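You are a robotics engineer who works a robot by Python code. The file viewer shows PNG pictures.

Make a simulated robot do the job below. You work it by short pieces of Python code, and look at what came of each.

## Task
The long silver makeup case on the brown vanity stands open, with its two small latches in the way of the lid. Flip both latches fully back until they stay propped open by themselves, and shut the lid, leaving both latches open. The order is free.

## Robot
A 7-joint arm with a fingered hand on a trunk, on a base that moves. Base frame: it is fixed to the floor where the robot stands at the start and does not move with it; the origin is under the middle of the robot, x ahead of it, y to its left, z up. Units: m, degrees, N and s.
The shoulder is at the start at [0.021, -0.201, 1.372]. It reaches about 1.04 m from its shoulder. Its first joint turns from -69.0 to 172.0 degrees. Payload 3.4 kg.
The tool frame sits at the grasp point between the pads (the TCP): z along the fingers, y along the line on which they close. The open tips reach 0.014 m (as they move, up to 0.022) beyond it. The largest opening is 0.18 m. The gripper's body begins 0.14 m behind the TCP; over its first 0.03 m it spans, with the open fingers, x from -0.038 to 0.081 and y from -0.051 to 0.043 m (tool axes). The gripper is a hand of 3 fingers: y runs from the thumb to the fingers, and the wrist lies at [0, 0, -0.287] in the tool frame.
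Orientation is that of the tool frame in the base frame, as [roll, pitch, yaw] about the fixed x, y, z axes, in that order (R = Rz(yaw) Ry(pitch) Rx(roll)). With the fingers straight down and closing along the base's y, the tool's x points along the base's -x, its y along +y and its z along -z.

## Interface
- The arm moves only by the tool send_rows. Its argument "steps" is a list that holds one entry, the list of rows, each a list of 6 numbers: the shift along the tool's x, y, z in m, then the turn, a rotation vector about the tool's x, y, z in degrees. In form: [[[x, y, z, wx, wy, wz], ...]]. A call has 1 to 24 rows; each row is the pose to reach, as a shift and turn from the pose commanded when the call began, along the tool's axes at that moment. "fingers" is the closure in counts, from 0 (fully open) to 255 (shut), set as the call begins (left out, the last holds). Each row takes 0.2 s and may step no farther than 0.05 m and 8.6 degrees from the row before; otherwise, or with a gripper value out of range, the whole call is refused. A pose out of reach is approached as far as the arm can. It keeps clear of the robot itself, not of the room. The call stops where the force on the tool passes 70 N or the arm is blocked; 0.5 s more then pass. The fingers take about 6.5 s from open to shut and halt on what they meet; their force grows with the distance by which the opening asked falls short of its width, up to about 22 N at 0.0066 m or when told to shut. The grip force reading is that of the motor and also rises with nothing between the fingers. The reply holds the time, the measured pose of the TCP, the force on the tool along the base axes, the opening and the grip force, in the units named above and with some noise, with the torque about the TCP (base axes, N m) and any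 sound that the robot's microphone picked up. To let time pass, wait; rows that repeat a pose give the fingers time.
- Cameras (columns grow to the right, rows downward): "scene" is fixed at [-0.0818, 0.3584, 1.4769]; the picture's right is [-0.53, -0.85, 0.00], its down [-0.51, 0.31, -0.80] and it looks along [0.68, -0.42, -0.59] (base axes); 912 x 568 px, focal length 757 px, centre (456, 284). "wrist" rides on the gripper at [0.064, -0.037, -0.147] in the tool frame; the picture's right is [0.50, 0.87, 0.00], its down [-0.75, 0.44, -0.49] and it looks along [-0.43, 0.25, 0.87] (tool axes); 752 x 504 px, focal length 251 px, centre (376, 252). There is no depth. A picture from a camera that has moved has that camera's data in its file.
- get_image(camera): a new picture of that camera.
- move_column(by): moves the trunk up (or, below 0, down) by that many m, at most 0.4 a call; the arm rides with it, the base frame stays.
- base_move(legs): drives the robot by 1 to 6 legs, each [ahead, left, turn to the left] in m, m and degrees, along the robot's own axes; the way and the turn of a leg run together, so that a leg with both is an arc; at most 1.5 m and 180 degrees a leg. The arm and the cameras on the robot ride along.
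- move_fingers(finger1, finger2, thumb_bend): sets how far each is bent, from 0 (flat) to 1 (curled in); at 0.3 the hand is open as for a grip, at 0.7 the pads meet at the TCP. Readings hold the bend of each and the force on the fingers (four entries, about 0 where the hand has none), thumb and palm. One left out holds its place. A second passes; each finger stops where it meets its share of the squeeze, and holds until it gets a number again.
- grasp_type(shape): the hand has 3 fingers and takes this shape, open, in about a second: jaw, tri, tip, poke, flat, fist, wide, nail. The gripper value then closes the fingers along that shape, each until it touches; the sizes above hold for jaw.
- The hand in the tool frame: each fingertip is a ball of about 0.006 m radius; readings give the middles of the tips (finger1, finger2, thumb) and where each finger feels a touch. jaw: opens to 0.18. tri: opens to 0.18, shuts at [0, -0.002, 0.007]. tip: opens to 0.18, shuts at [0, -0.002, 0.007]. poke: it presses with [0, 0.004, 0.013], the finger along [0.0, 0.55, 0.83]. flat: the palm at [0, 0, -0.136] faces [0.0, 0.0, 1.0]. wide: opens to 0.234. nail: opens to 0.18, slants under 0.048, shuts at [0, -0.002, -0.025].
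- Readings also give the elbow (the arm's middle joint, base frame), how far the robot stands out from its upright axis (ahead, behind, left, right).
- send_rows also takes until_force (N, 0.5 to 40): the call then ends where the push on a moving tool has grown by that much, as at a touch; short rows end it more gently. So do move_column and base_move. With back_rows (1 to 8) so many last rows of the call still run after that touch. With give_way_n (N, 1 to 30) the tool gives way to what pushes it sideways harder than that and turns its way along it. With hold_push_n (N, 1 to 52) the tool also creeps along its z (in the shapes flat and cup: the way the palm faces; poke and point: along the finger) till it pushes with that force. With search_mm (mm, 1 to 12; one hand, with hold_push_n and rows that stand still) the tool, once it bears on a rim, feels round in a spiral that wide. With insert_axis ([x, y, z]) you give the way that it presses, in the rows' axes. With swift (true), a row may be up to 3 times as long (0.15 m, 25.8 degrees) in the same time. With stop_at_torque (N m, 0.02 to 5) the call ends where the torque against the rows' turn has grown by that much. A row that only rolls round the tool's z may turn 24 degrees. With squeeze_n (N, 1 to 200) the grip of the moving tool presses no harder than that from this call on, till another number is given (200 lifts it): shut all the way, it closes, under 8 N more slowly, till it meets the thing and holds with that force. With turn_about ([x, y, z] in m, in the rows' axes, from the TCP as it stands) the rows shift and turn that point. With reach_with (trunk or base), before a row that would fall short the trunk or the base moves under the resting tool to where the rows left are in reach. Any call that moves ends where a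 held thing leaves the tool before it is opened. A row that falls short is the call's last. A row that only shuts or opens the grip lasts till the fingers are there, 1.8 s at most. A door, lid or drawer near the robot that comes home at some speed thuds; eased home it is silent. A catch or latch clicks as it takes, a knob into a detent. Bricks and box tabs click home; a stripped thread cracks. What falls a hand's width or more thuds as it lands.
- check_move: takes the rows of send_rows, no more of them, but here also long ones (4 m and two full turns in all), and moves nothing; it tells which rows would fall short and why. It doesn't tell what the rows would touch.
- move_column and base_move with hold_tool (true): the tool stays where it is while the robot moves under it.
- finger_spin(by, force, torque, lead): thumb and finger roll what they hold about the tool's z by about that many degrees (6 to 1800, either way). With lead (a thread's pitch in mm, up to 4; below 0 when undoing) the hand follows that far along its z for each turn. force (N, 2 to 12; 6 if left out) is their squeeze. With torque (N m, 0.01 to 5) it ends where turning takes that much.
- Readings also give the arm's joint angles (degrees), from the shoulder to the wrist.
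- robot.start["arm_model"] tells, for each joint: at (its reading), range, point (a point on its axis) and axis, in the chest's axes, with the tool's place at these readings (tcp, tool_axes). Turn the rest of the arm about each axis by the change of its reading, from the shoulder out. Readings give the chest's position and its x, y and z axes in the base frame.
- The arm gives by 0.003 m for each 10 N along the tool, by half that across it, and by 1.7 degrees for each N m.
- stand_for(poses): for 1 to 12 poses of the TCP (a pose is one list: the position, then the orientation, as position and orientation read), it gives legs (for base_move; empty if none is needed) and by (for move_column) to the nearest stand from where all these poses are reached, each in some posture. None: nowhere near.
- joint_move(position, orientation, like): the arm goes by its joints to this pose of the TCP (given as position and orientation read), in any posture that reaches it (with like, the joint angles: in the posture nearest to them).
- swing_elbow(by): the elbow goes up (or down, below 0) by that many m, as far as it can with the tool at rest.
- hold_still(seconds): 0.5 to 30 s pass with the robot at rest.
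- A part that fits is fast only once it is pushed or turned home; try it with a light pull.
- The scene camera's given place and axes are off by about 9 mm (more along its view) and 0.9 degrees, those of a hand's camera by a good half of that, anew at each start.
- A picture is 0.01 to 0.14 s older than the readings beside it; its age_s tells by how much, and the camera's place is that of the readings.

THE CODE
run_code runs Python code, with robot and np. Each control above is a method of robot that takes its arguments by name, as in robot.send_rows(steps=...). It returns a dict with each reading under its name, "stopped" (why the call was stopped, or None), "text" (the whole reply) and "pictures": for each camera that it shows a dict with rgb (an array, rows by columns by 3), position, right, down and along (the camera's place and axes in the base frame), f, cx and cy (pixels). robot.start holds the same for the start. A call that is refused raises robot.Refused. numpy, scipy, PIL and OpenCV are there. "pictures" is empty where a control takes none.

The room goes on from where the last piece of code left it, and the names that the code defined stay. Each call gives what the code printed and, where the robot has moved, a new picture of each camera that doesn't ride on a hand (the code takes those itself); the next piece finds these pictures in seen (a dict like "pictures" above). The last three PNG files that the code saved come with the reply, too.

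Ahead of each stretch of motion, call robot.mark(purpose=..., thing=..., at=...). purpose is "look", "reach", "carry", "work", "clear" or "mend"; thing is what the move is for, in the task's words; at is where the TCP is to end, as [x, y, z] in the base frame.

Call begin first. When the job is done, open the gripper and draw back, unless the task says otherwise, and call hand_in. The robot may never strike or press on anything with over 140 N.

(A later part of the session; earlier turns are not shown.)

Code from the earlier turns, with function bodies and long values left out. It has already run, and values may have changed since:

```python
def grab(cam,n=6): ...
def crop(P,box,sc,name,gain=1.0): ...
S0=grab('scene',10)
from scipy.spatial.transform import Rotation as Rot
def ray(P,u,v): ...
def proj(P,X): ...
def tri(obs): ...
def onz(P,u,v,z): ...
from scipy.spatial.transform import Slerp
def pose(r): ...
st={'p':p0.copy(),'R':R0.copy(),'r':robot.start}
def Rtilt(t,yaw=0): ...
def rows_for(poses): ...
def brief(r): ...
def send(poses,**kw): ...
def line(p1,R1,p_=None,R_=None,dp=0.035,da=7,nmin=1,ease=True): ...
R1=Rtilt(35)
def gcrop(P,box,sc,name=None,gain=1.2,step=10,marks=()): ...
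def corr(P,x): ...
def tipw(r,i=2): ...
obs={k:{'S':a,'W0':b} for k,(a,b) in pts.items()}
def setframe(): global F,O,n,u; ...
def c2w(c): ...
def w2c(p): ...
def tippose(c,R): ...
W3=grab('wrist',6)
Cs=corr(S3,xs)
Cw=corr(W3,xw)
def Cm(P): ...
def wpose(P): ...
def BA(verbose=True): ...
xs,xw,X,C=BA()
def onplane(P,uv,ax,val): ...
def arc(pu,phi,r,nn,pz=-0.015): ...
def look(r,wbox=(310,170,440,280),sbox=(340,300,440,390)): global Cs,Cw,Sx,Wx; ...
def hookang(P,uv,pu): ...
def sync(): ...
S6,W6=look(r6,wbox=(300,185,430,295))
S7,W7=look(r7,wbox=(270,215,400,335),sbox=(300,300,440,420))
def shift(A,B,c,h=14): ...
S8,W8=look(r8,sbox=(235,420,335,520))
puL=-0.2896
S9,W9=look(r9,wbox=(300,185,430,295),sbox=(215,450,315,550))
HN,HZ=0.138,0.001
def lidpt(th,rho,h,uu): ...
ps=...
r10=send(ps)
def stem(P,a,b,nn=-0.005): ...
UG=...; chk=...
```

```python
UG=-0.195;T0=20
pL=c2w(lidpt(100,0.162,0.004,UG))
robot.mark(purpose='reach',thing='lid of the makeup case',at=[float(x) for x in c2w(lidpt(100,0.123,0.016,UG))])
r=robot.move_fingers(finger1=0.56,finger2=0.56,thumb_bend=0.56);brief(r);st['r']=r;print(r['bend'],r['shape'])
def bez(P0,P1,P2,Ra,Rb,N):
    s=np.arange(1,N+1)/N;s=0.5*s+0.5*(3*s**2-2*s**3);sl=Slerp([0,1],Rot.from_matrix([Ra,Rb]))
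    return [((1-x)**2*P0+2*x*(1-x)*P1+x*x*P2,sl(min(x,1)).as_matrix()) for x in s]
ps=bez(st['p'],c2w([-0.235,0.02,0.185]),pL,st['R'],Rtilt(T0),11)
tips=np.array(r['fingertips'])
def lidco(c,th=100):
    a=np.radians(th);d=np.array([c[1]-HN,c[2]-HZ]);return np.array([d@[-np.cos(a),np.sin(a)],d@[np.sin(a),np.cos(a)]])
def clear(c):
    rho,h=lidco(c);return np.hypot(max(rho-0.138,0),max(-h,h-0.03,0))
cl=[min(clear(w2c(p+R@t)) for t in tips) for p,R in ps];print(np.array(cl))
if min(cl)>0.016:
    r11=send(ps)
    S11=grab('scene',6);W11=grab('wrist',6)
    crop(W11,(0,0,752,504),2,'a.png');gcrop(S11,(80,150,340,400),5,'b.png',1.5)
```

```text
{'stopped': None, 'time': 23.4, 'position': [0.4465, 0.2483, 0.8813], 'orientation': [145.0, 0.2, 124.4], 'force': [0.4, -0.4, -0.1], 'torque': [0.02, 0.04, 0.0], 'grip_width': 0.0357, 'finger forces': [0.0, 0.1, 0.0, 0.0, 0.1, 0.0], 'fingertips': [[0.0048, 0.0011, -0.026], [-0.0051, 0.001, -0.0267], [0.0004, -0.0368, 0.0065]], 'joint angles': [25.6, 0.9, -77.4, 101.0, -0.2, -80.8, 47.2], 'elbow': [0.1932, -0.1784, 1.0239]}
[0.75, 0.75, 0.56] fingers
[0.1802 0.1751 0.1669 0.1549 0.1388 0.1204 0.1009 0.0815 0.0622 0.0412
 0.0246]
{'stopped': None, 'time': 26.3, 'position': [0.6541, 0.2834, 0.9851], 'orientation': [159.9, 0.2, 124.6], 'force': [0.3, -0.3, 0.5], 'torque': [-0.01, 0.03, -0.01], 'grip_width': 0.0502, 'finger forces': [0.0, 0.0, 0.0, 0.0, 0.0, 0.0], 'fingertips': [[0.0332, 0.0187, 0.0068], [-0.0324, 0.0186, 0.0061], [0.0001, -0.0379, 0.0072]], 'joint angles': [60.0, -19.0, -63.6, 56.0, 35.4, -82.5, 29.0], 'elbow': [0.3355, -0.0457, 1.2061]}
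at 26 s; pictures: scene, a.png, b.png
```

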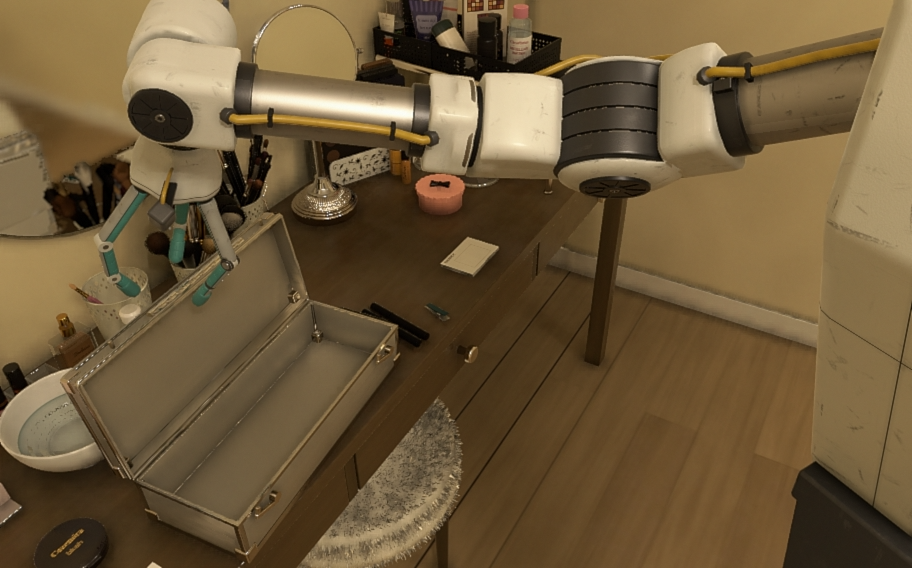

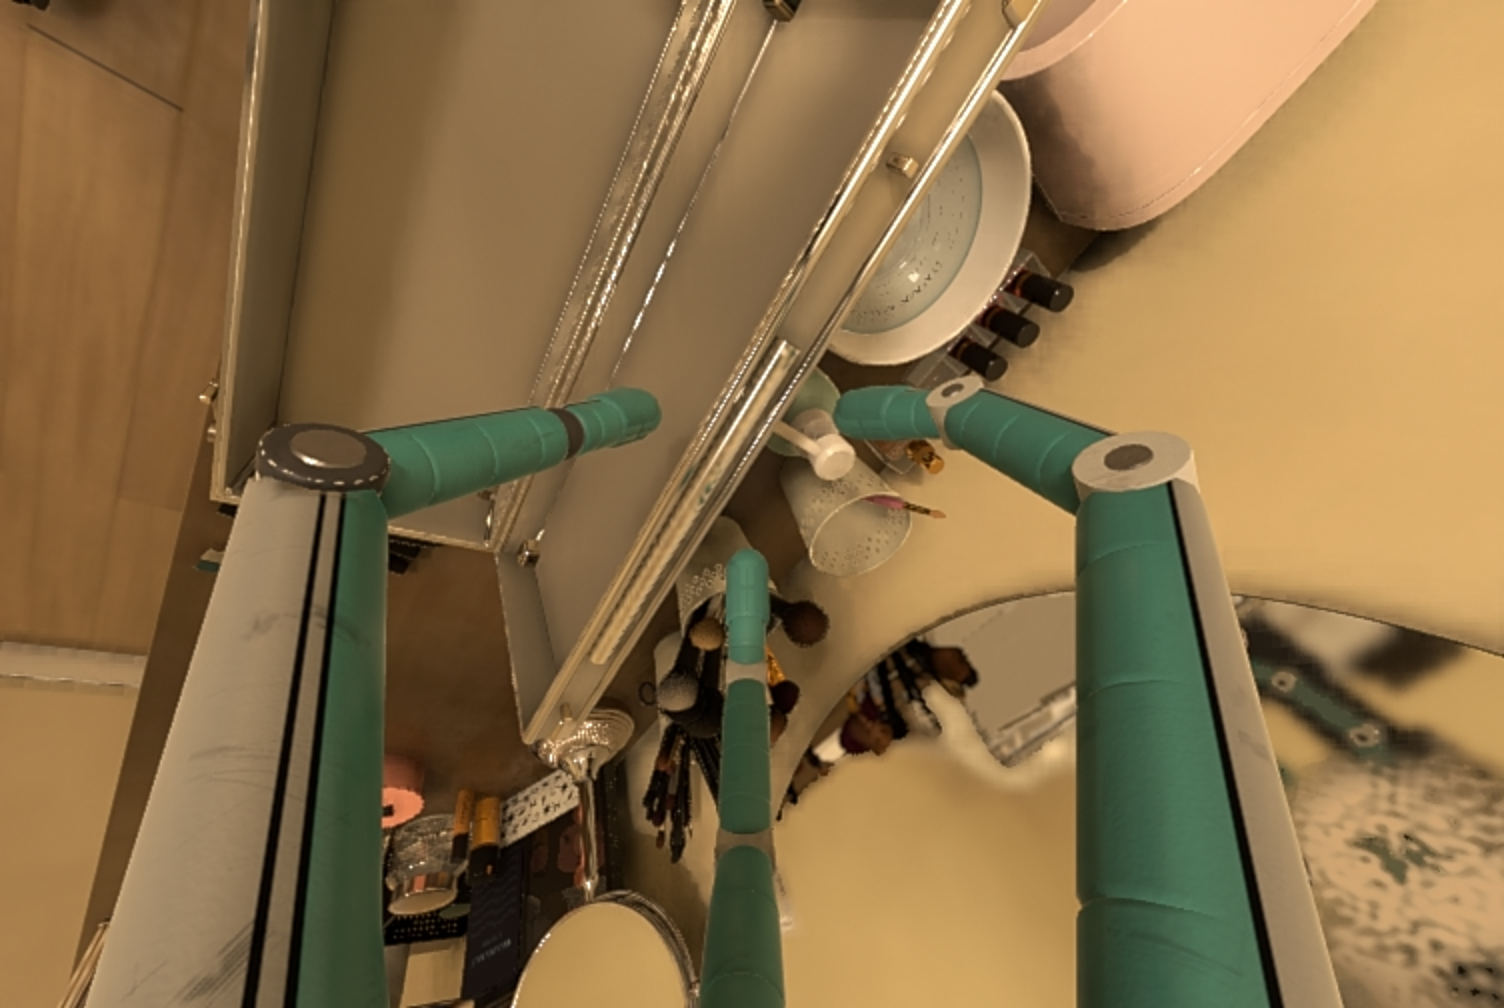

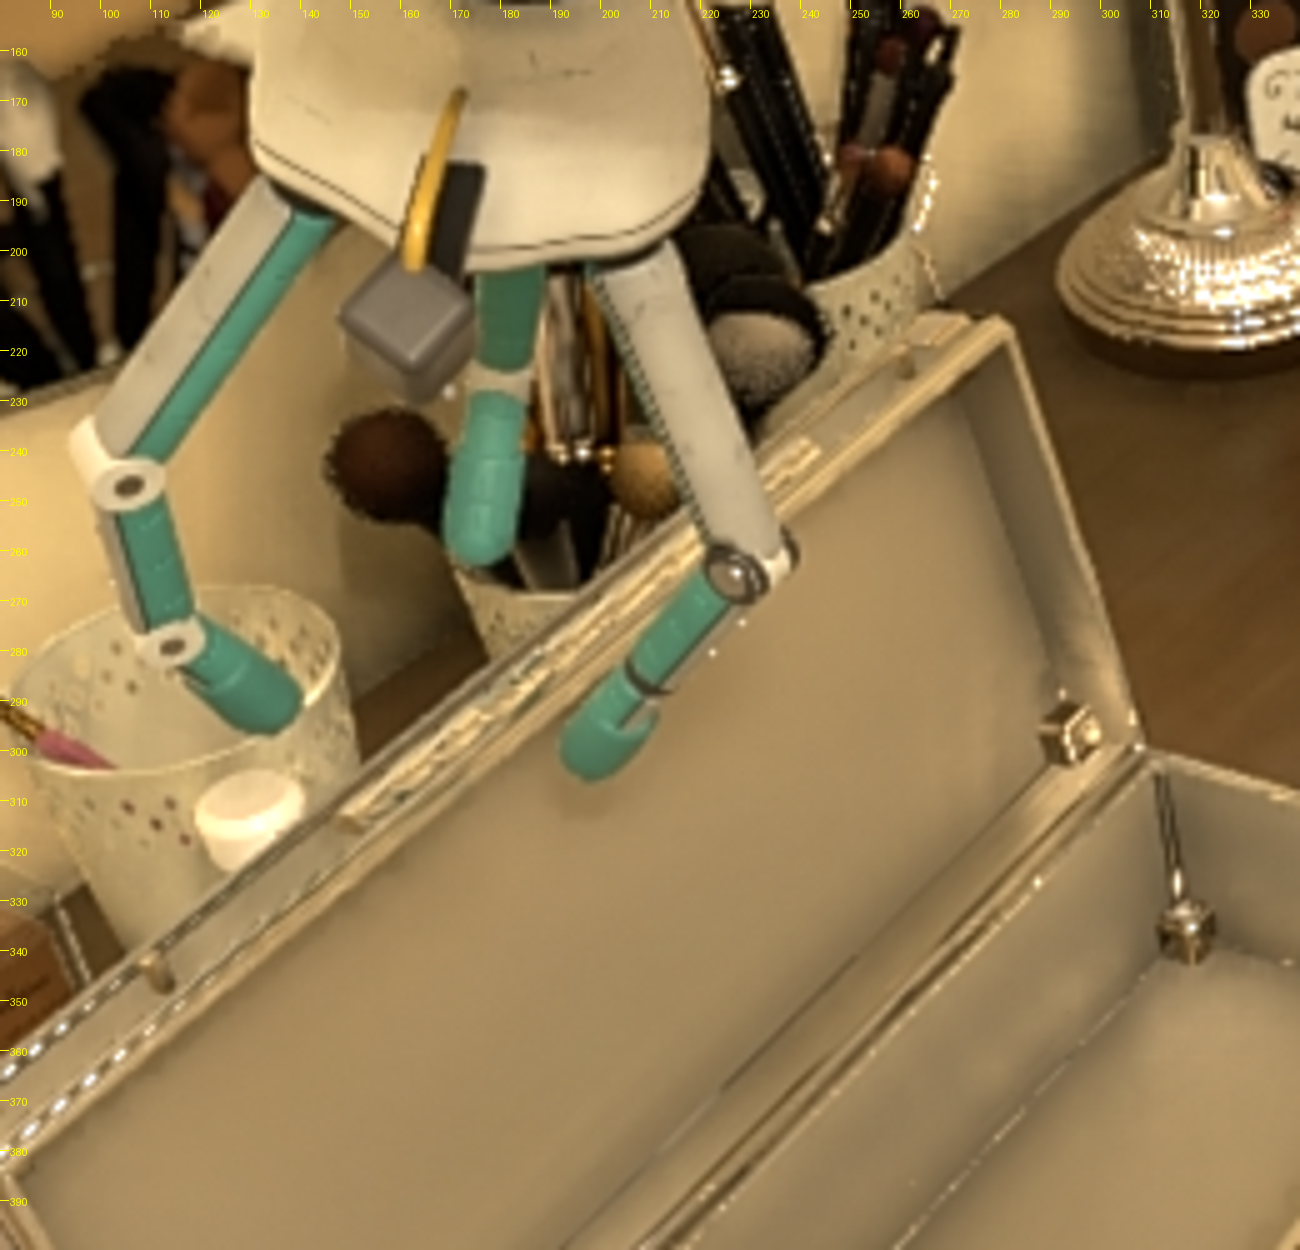

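```python
Cs=corr(S11,xs);Cw=corr(W11,xw)
for nm,(a,b) in dict(pump=((130,311),(416.5,229.5)),brown=((157,243),(403,311.5)),tan=((209,246),(353,316.5)),peg=((110,342),(450,81)),plateL=((149,313),(395,172)),plateR=((241.5,239),(298,331)),lidR=((281.5,214.5),(262.5,371)),f1=((133,290),(427,208)),f2=((175.5,257),(374,284)),th=((198,299.5),(320,204))).items():
    t,e=tri([(Cs,a),(Cw,b)]);print(nm,w2c(t)*1000,lidco(w2c(t))*1000,e)
for i in range(3): print(w2c(tipw(r11,i))*1000,lidco(w2c(tipw(r11,i)))*1000)
mk=[c2w(lidpt(100,0.138,h,uu)) for h in (0,0.025) for uu in np.linspace(-0.3,-0.05,11)]
gcrop(W11,(290,60,490,330),5,'a.png',1.0,marks=[proj(Cw,p) for p in mk]);gcrop(S11,(80,210,290,400),6,'b.png',1.5,marks=[proj(Cs,p) for p in mk])
for k in ('FR','FL','BL','BR','lidL','lidR'):
    uv=np.array(obs[k]['S']);d,cc=shift(S0,S11,uv,10);z=w2c(X[k])[2]
    print(k,d,round(cc,2),(onplane(Cs,uv+d,2,z)-onplane(Cs,uv,2,z))*1000)
```

```text
pump [-178.2388  273.022    68.9026] [ 90.3173 121.1796] [array([-0.3, -0.1]), array([-0.4, -0.1])]
brown [-69.8953 320.1408  89.7902] [119.0697 163.9555] [array([-0.5, -0.1]), array([-0.5, -0. ])]
tan [-35.3515 263.8112  78.1418] [ 97.8167 110.5043] [array([0., 0.]), array([-0.,  0.])]
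peg [-287.868   170.8719  142.5548] [145.1124   7.7918] [array([0.4, 0.1]), array([0.6, 0. ])]
plateL [-233.4818  170.948   140.0498] [142.6587   8.3017] [array([-0.7, -0.1]), array([-1.1,  0.1])]
plateR [-69.3908 172.4375 134.7828] [137.7304  10.6832] [array([ 0.1, -0.4]), array([ 0. , -0.5])]
lidR [  1.1307 162.2288 132.154 ] [133.3688   1.086 ] [array([ 0. , -0.1]), array([-0. , -0.2])]
f1 [-226.8873  191.9961  160.2833] [166.2398  25.5165] [array([-0.5, -0.2]), array([-0.9, -0.2])]
f2 [-156.7347  195.7162  156.5657] [163.2246  29.8256] [array([-0.7,  0.3]), array([-1. ,  0.6])]
th [-195.1893  137.1415  140.4523] [137.1846 -25.0611] [array([-1.1,  0.5]), array([-1.8,  1.1])]
[-227.5081  191.4969  160.6488] [166.513   24.9614]
[-161.9132  190.8368  161.5007] [167.2374  24.1634]
[-194.6027  138.3176  140.9377] [137.8668 -23.9871]
FR [0.8271 1.2874] 0.97 [-1.9298 -2.2393  0.    ]
FL [-2.2842  1.55  ] 0.97 [-2.4155  0.9952  0.    ]
BL [-1.4981  0.5731] 0.97 [-1.2194  0.9252  0.    ]
BR [0.4369 0.7246] 0.94 [-1.1506 -1.454   0.    ]
lidL [-1.4214  0.3138] 0.93 [-0.8767  0.9445  0.    ]
lidR [0.5087 0.4033] 0.99 [-0.5744 -1.1785  0.    ]
at 26 s; pictures: a.png, b.png
```

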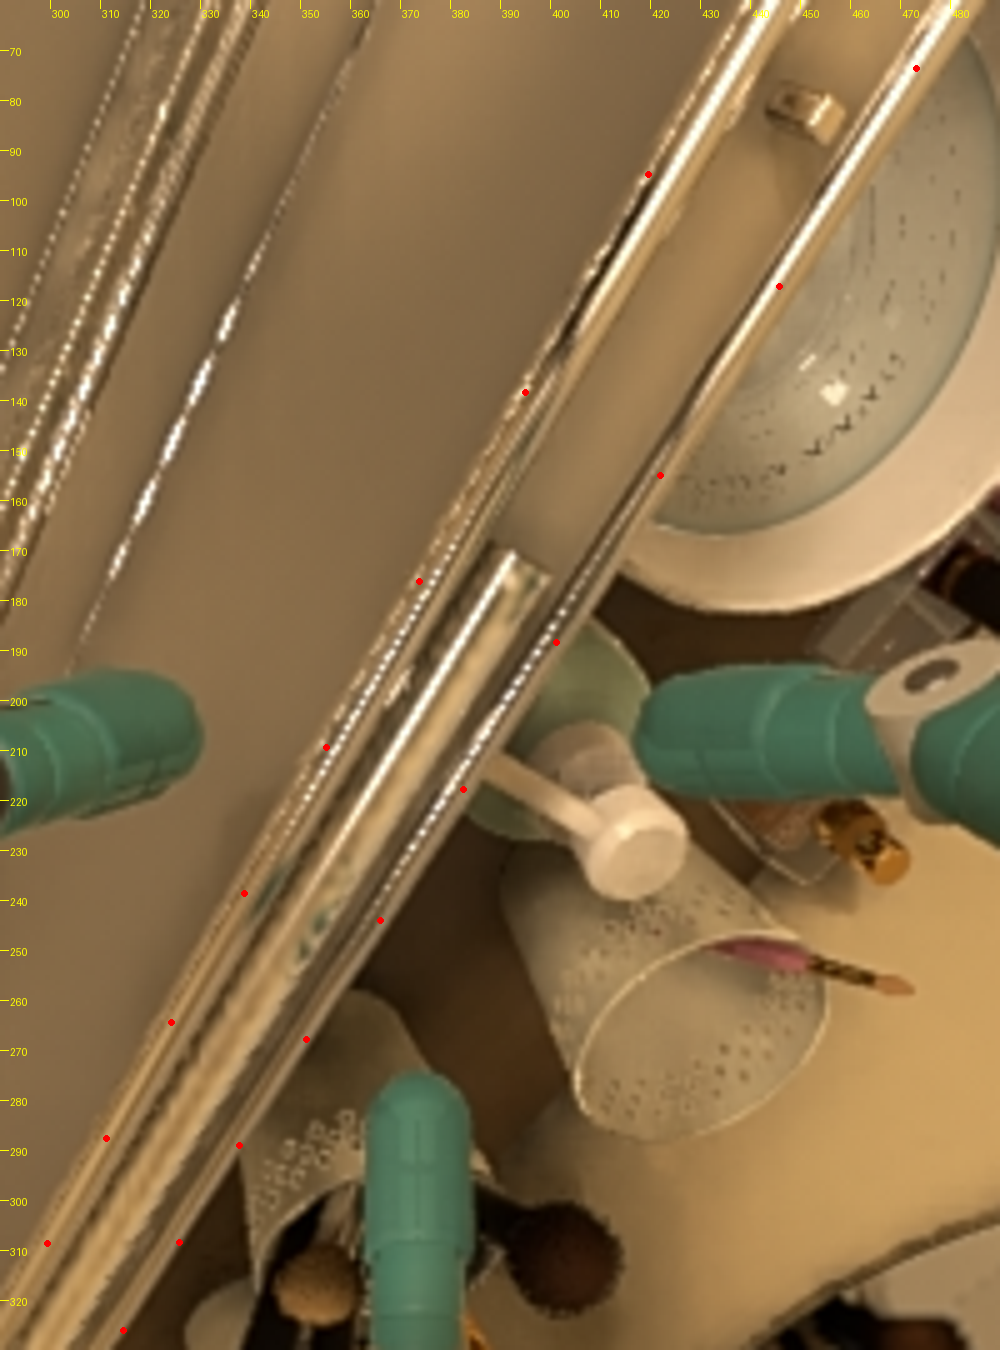

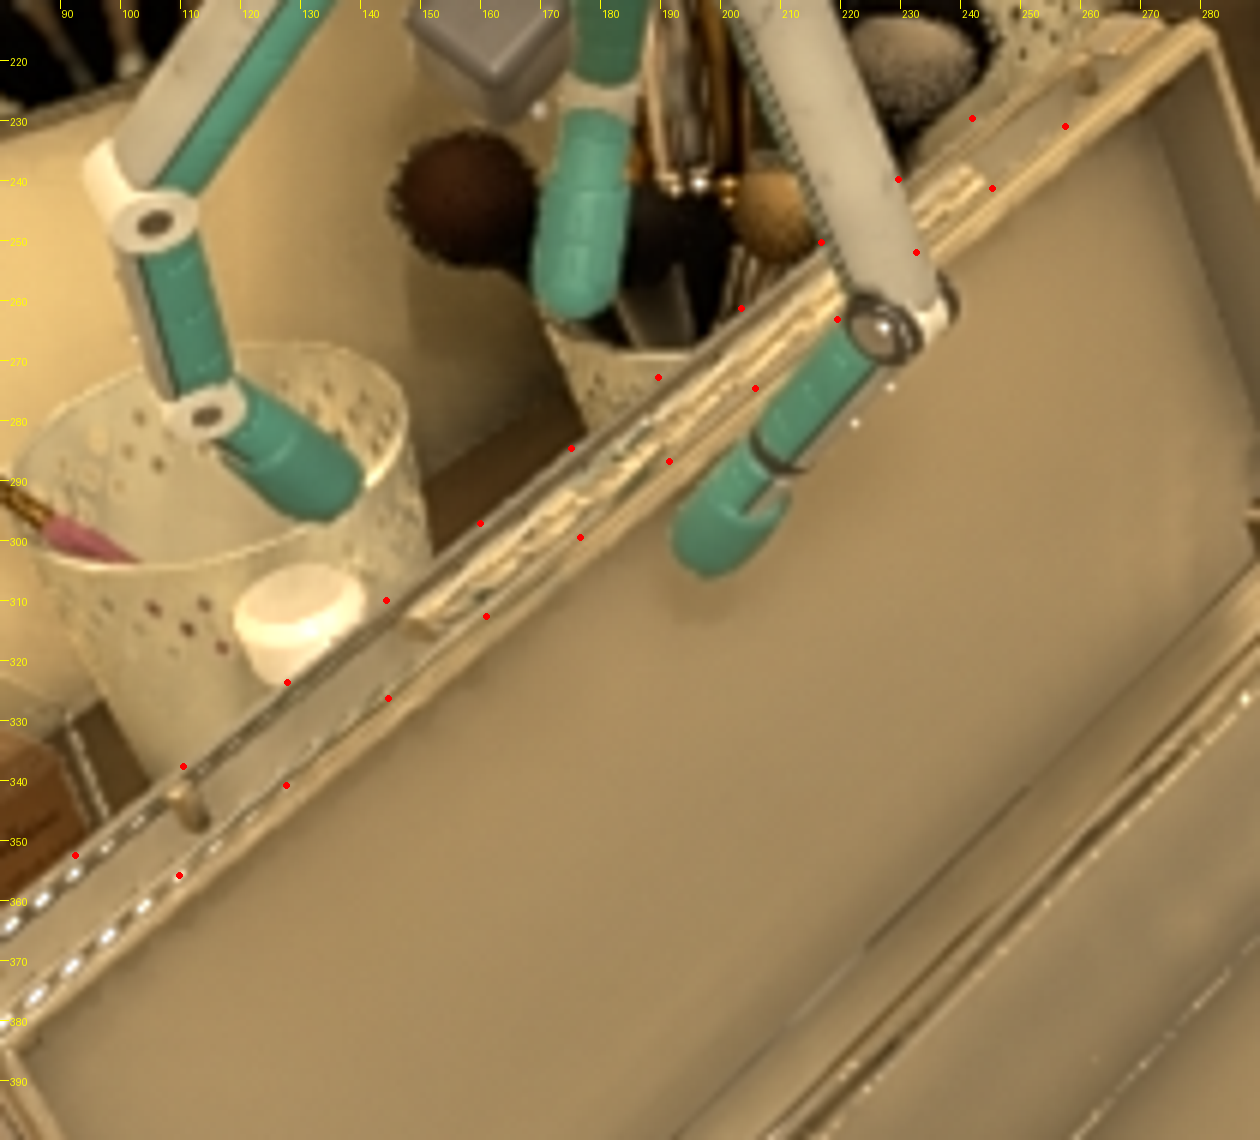

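```python
MID=np.array([0,(0.0187-0.038)/2,0.0068])
def cage(th,rho=0.109,h=0.012,t=None):
    if t is None: t=20+35*(100-th)/90
    R=Rtilt(t);return (c2w(lidpt(th,rho,h,UG))-R@MID,R)
sync()
ps=[cage(100,rho,h) for rho,h in ((0.149,0.005),(0.141,0.011),(0.129,0.0125),(0.117,0.0125),(0.109,0.012))]
r12=send(ps)
robot.mark(purpose='work',thing='lid of the makeup case',at=[float(x) for x in cage(10)[0]])
if max(r12['finger forces'])<1.5:
    r13=send([cage(th) for th in np.linspace(97.5,62.5,15)],until_force=3)
    S13=grab('scene',6);W13=grab('wrist',6)
    crop(W13,(0,0,752,504),2,'a.png')
    for k in ('FR','FL'):
        uv=np.array(obs[k]['S']);d,cc=shift(S11,S13,uv,10);print(k,d,cc)
```

```text
{'stopped': None, 'time': 28.6, 'position': [0.6558, 0.2848, 0.9413], 'orientation': [159.9, 0.1, 125.1], 'force': [0.1, 0.0, -1.4], 'torque': [-0.03, 0.01, -0.06], 'grip_width': 0.0506, 'finger forces': [0.3, 0.0, 0.0, 0.0, 0.0, 0.1], 'fingertips': [[0.0332, 0.0187, 0.0068], [-0.0324, 0.0186, 0.0061], [0.0001, -0.0379, 0.0072]], 'joint angles': [59.4, -19.3, -68.6, 50.6, 38.0, -75.6, 28.7], 'elbow': [0.3297, -0.0499, 1.2018]}
  >> touch: [[0.0418, 0.0189, -0.0081], -, -]
{'stopped': "stopped in row 15: the force on the tool changed by as much as was asked; the commanded pose now lies on the row's line, as far along as the tool got", 'time': 32.7, 'position': [0.5957, 0.2426, 0.9373], 'orientation': [145.2, 0.0, 124.8], 'force': [0.3, -0.3, -1.4], 'torque': [0.0, -0.01, -0.03], 'grip_width': 0.0492, 'finger forces': [0.0, 0.1, 0.0, 0.0, 0.9, 0.0], 'fingertips': [[0.0332, 0.0187, 0.0068], [-0.0324, 0.0186, 0.0061], [-0.0002, -0.0371, 0.0066]], 'joint angles': [44.2, -0.4, -72.0, 88.5, 19.3, -75.3, 41.8], 'elbow': [0.2964, -0.1654, 1.1042]}
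  >> touch: [-, -, [0.0005, -0.0425, -0.0197]]
  >> stopped in row 15: the force on the tool changed by as much as was asked; the commanded pose now lies on the row's line, as far along as the tool got
FR [ 0.2271 -0.0508] 0.9948476928784613
FL [-0.1919 -1.1213] 0.685401607633902
at 33 s; pictures: scene, a.png
```

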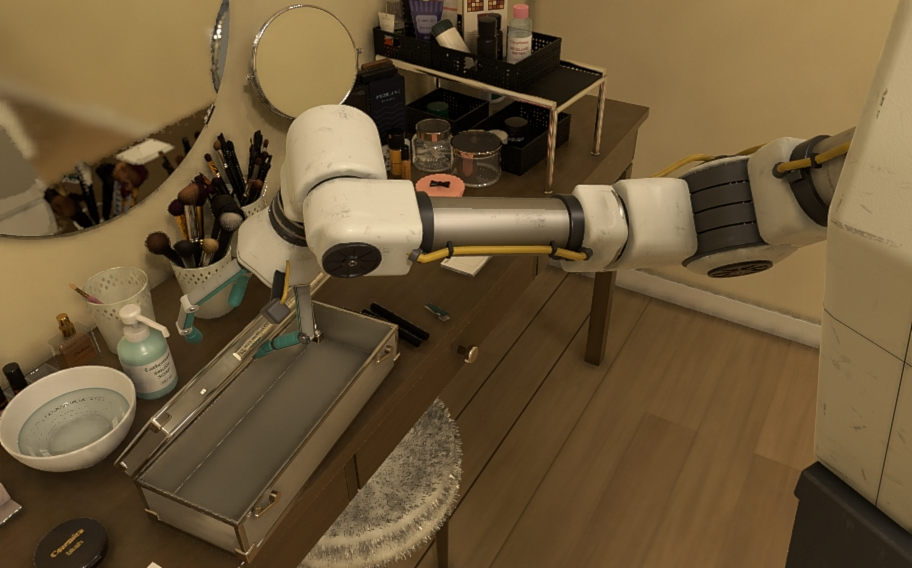

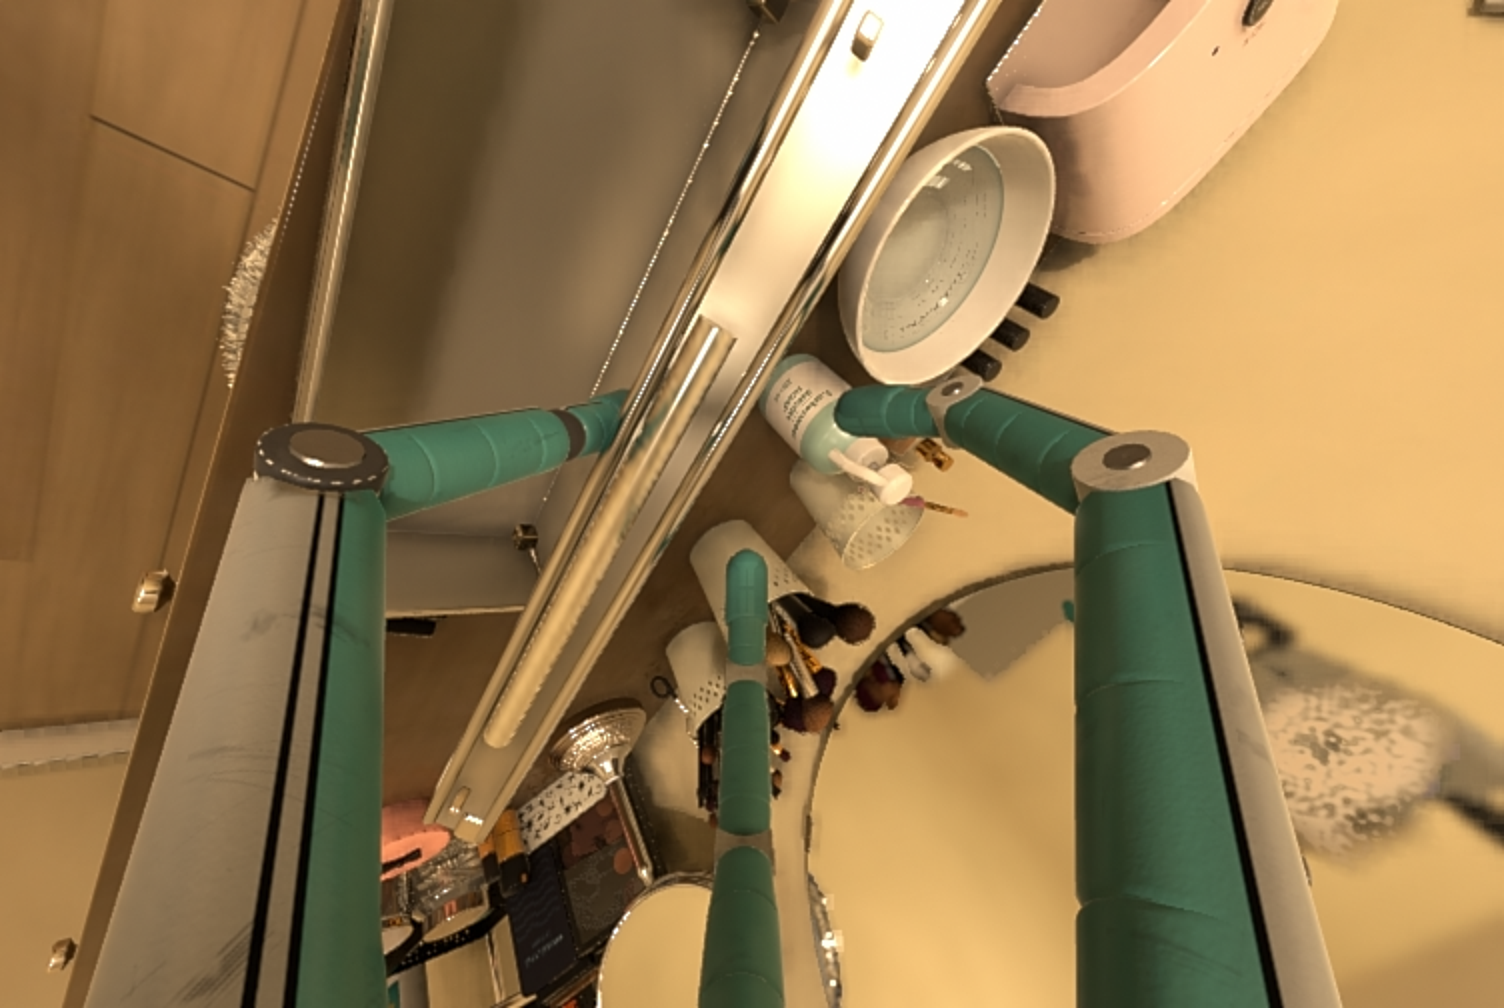

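```python
sync()
TH=np.array([0,-0.0376,0.007])
def thpose(c,t): R=Rtilt(t);return (c2w(c)-R@TH,R)
ct=w2c(st['p']+st['R']@np.array([0.0005,-0.0425,-0.0197]));th0=np.degrees(np.arctan2(ct[2]-HZ,HN-ct[1]));print(ct,th0,np.hypot(ct[2]-HZ,HN-ct[1]))
rh0=lidco(w2c(tipw(r13)),th0);print(rh0)
N=15;ps=[]
for i in range(1,N+1):
    s=i/N;s=0.5*s+0.5*(3*s*s-2*s**3);th=th0+(9-th0)*s;k=min(1,s/0.5);k=k*(2-k)
    ps.append(thpose(lidpt(th,rh0[0]+(0.126-rh0[0])*k,rh0[1]+(-0.008-rh0[1])*s,UG),34.8+(55-34.8)*s))
r14=send(ps)
S14=grab('scene',6);W14=grab('wrist',6);Cs=corr(S14,xs);Cw=corr(W14,xw)
print(w2c(tipw(r14))*1000,w2c(st['p']+st['R']@TH)*1000)
mk=[c2w([uu,0,0.001]) for uu in np.linspace(-0.3,-0.05,26)]+[tipw(r14)]
gcrop(W14,(250,120,450,310),7,'a.png',1.1,marks=[proj(Cw,p) for p in mk]);gcrop(S14,(200,350,400,560),6,'b.png',1.5,marks=[proj(Cs,p) for p in mk])
```

```text
[-0.1949  0.0541  0.1048] 51.048407285822144 0.13353271653570867
[0.1069 0.0035]
{'stopped': None, 'time': 36.3, 'position': [0.5358, 0.2009, 0.8736], 'orientation': [125.3, -0.1, 125.2], 'force': [-1.3, -0.2, -2.2], 'torque': [0.0, -0.03, 0.02], 'grip_width': 0.0421, 'finger forces': [0.1, 0.0, 0.0, 0.0, 1.8, 0.1], 'fingertips': [[0.0332, 0.0187, 0.0068], [-0.0324, 0.0186, 0.0061], [-0.0004, -0.0285, 0.0056]], 'joint angles': [24.5, 13.0, -76.0, 95.9, -15.4, -50.5, 55.1], 'elbow': [0.183, -0.2576, 1.0269]}
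  >> touch: [-, -, [0.0006, -0.0277, -0.0062]]
[-193.9712   15.3119   22.7275] [-195.       12.2998   12.8092]
at 36 s; pictures: scene, a.png, b.png
```

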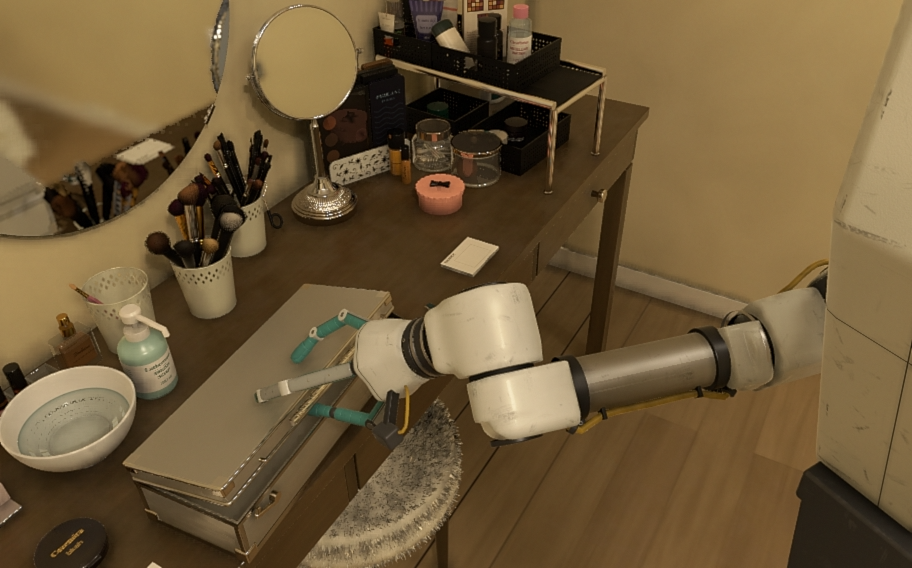

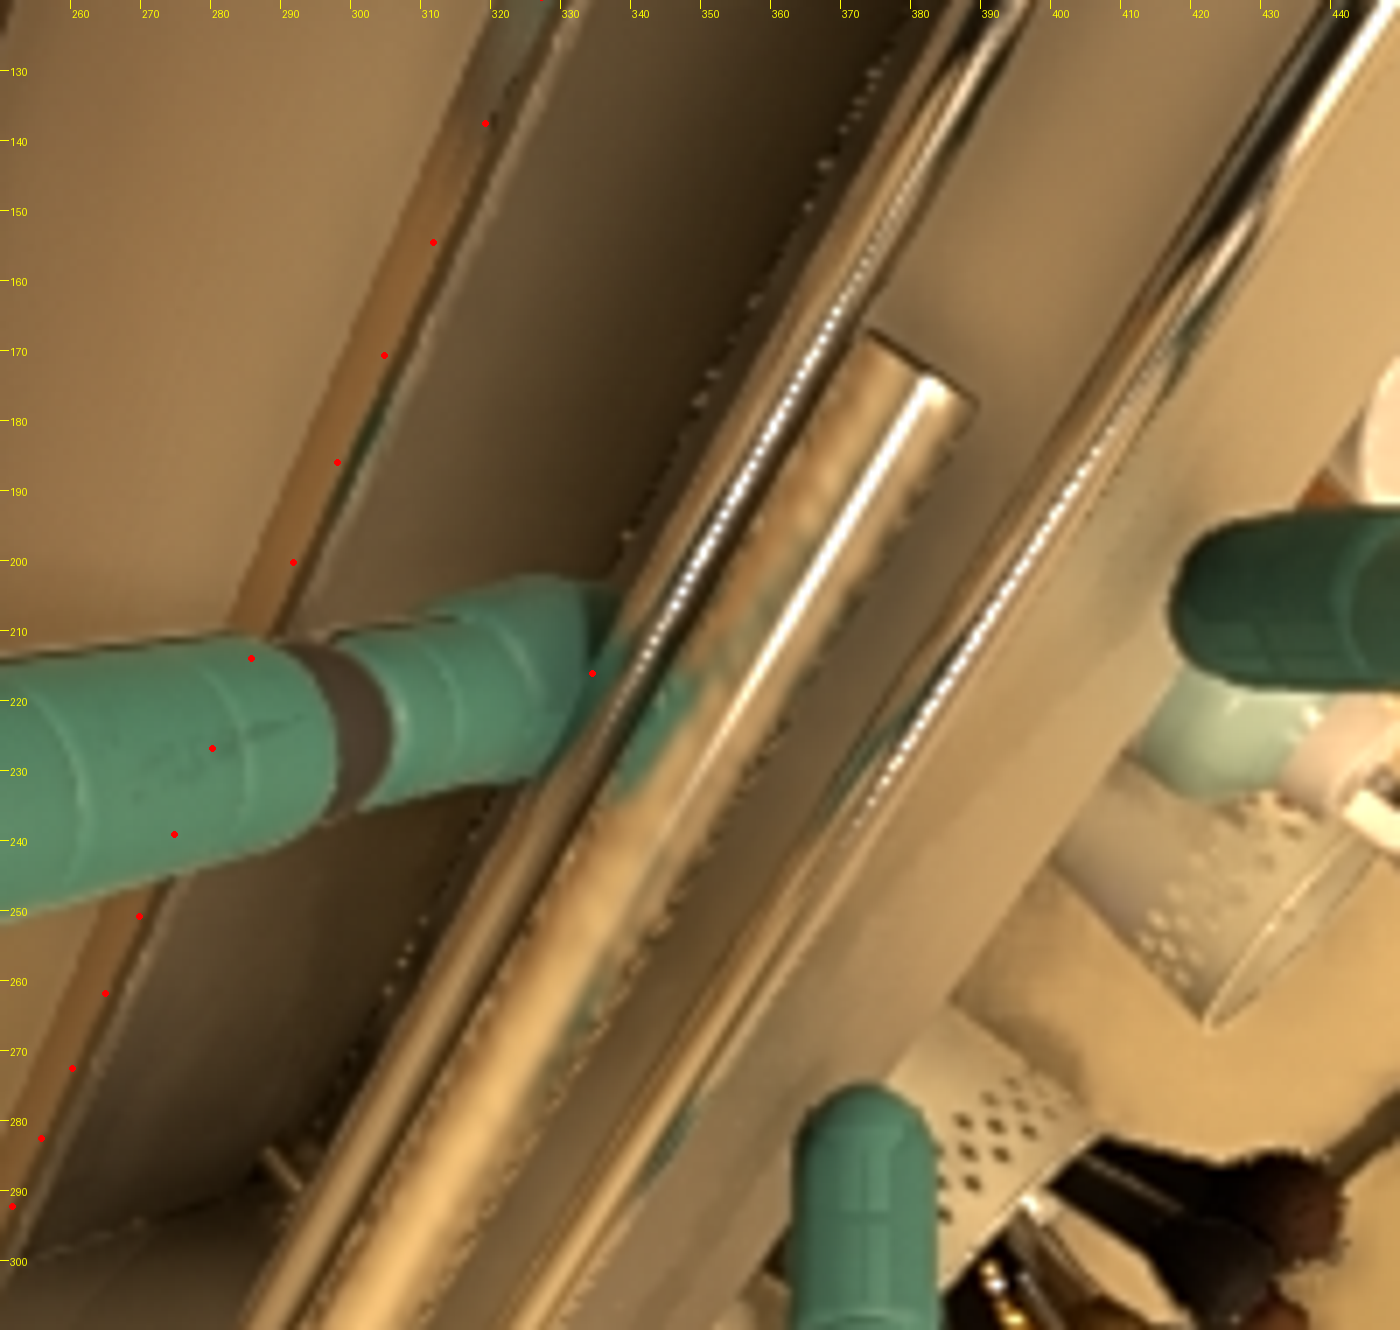

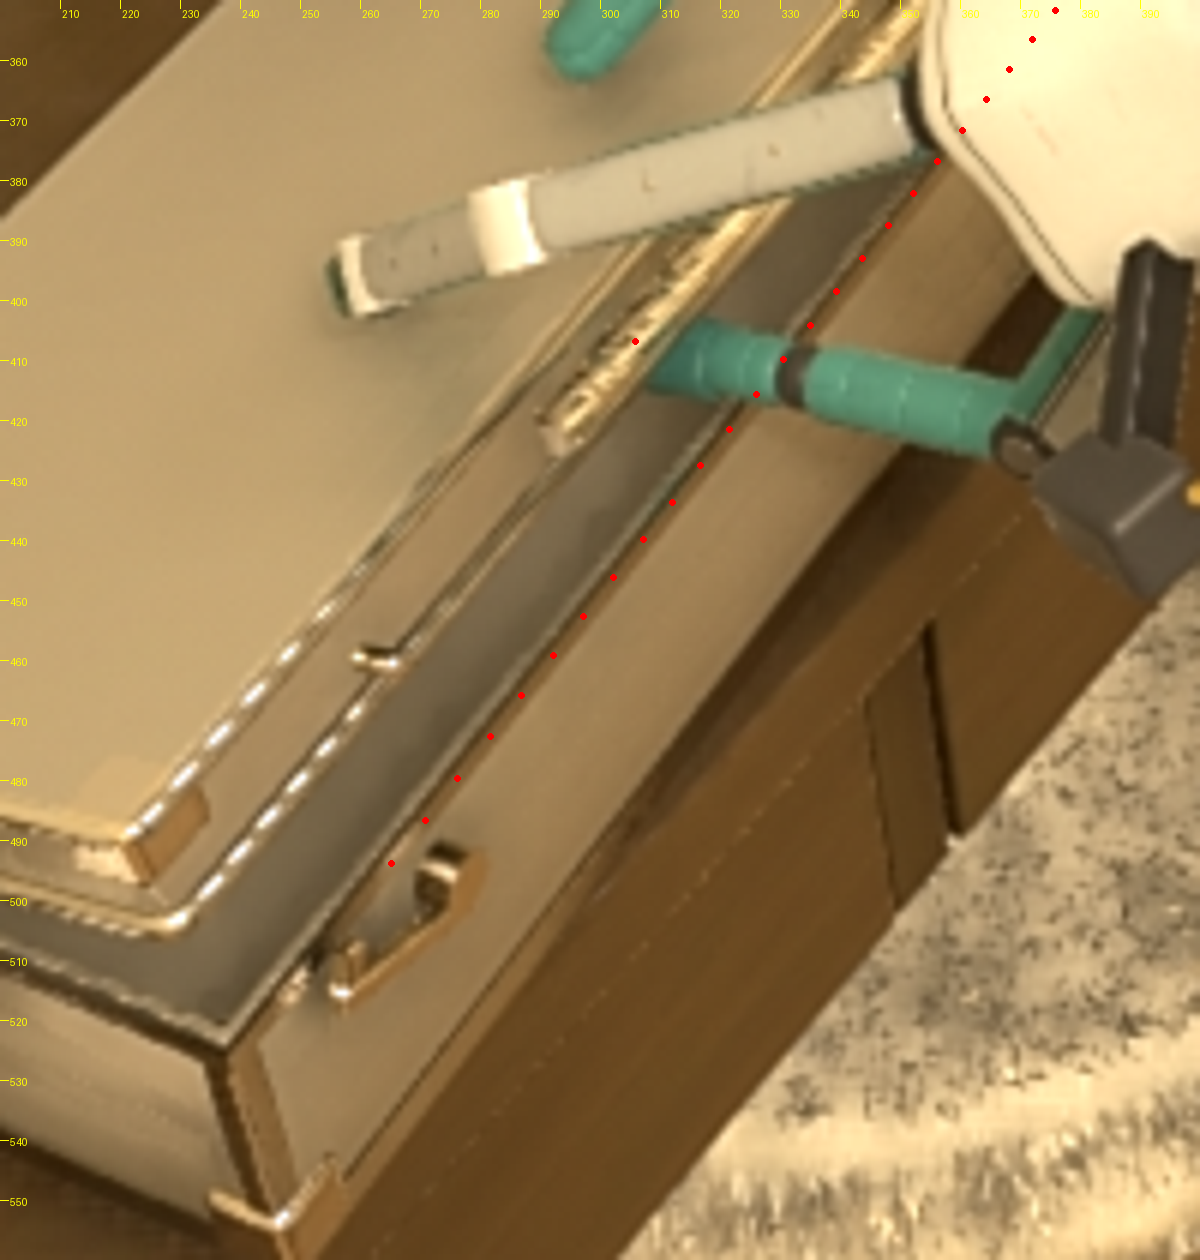

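```python
print(r14['bend'])
off=w2c(st['p'])-w2c(tipw(r14))
def tp(nn,zz): return (c2w(np.array([w2c(tipw(st['r']))[0],nn,zz])+off),st['R'])
r15=send([tp(a,b) for a,b in ((0.0135,0.0205),(0.0105,0.0172),(0.0075,0.0142),(0.0045,0.012),(0.002,0.011),(0.0005,0.0105))])
def look2(r):
    global Cs,Cw
    S=grab('scene',6);W=grab('wrist',6);Cs=corr(S,xs);Cw=corr(W,xw)
    print([w2c(tipw(r,i))*1000 for i in range(3)],r['bend'],F.T@np.array(r['force']))
    mk=[c2w([uu,0,0.001]) for uu in np.linspace(-0.3,-0.05,26)]+[tipw(r)]
    gcrop(W,(250,120,450,310),7,'a.png',1.1,marks=[proj(Cw,p) for p in mk]);gcrop(S,(200,350,400,560),6,'b.png',1.5,marks=[proj(Cs,p) for p in mk])
    return S,W
S15,W15=look2(r15)
```

```text
[0.56, 0.56, 0.59]
{'stopped': None, 'time': 38.2, 'position': [0.5254, 0.1937, 0.8643], 'orientation': [125.1, -0.1, 125.2], 'force': [0.5, 0.5, 3.1], 'torque': [0.02, -0.02, -0.03], 'grip_width': 0.0484, 'finger forces': [0.0, 0.0, 0.0, 0.1, 6.1, 0.0], 'fingertips': [[0.0332, 0.0187, 0.0068], [-0.0324, 0.0186, 0.0061], [0.0002, -0.0356, 0.0061]], 'joint angles': [22.7, 14.2, -75.9, 96.4, -17.4, -49.3, 55.8], 'elbow': [0.1714, -0.2675, 1.0232]}
  >> touch: [-, -, [-0.0002, -0.0365, 0.0102]]
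[array([-227.7017,   30.6923,   51.3714]), array([-162.0988,   30.4235,   51.5775]), array([-194.604 ,   -0.9213,    7.2908])] [0.56, 0.56, 0.55] [-0.1242  0.6961  3.1   ]
at 38 s; pictures: scene, a.png, b.png
```

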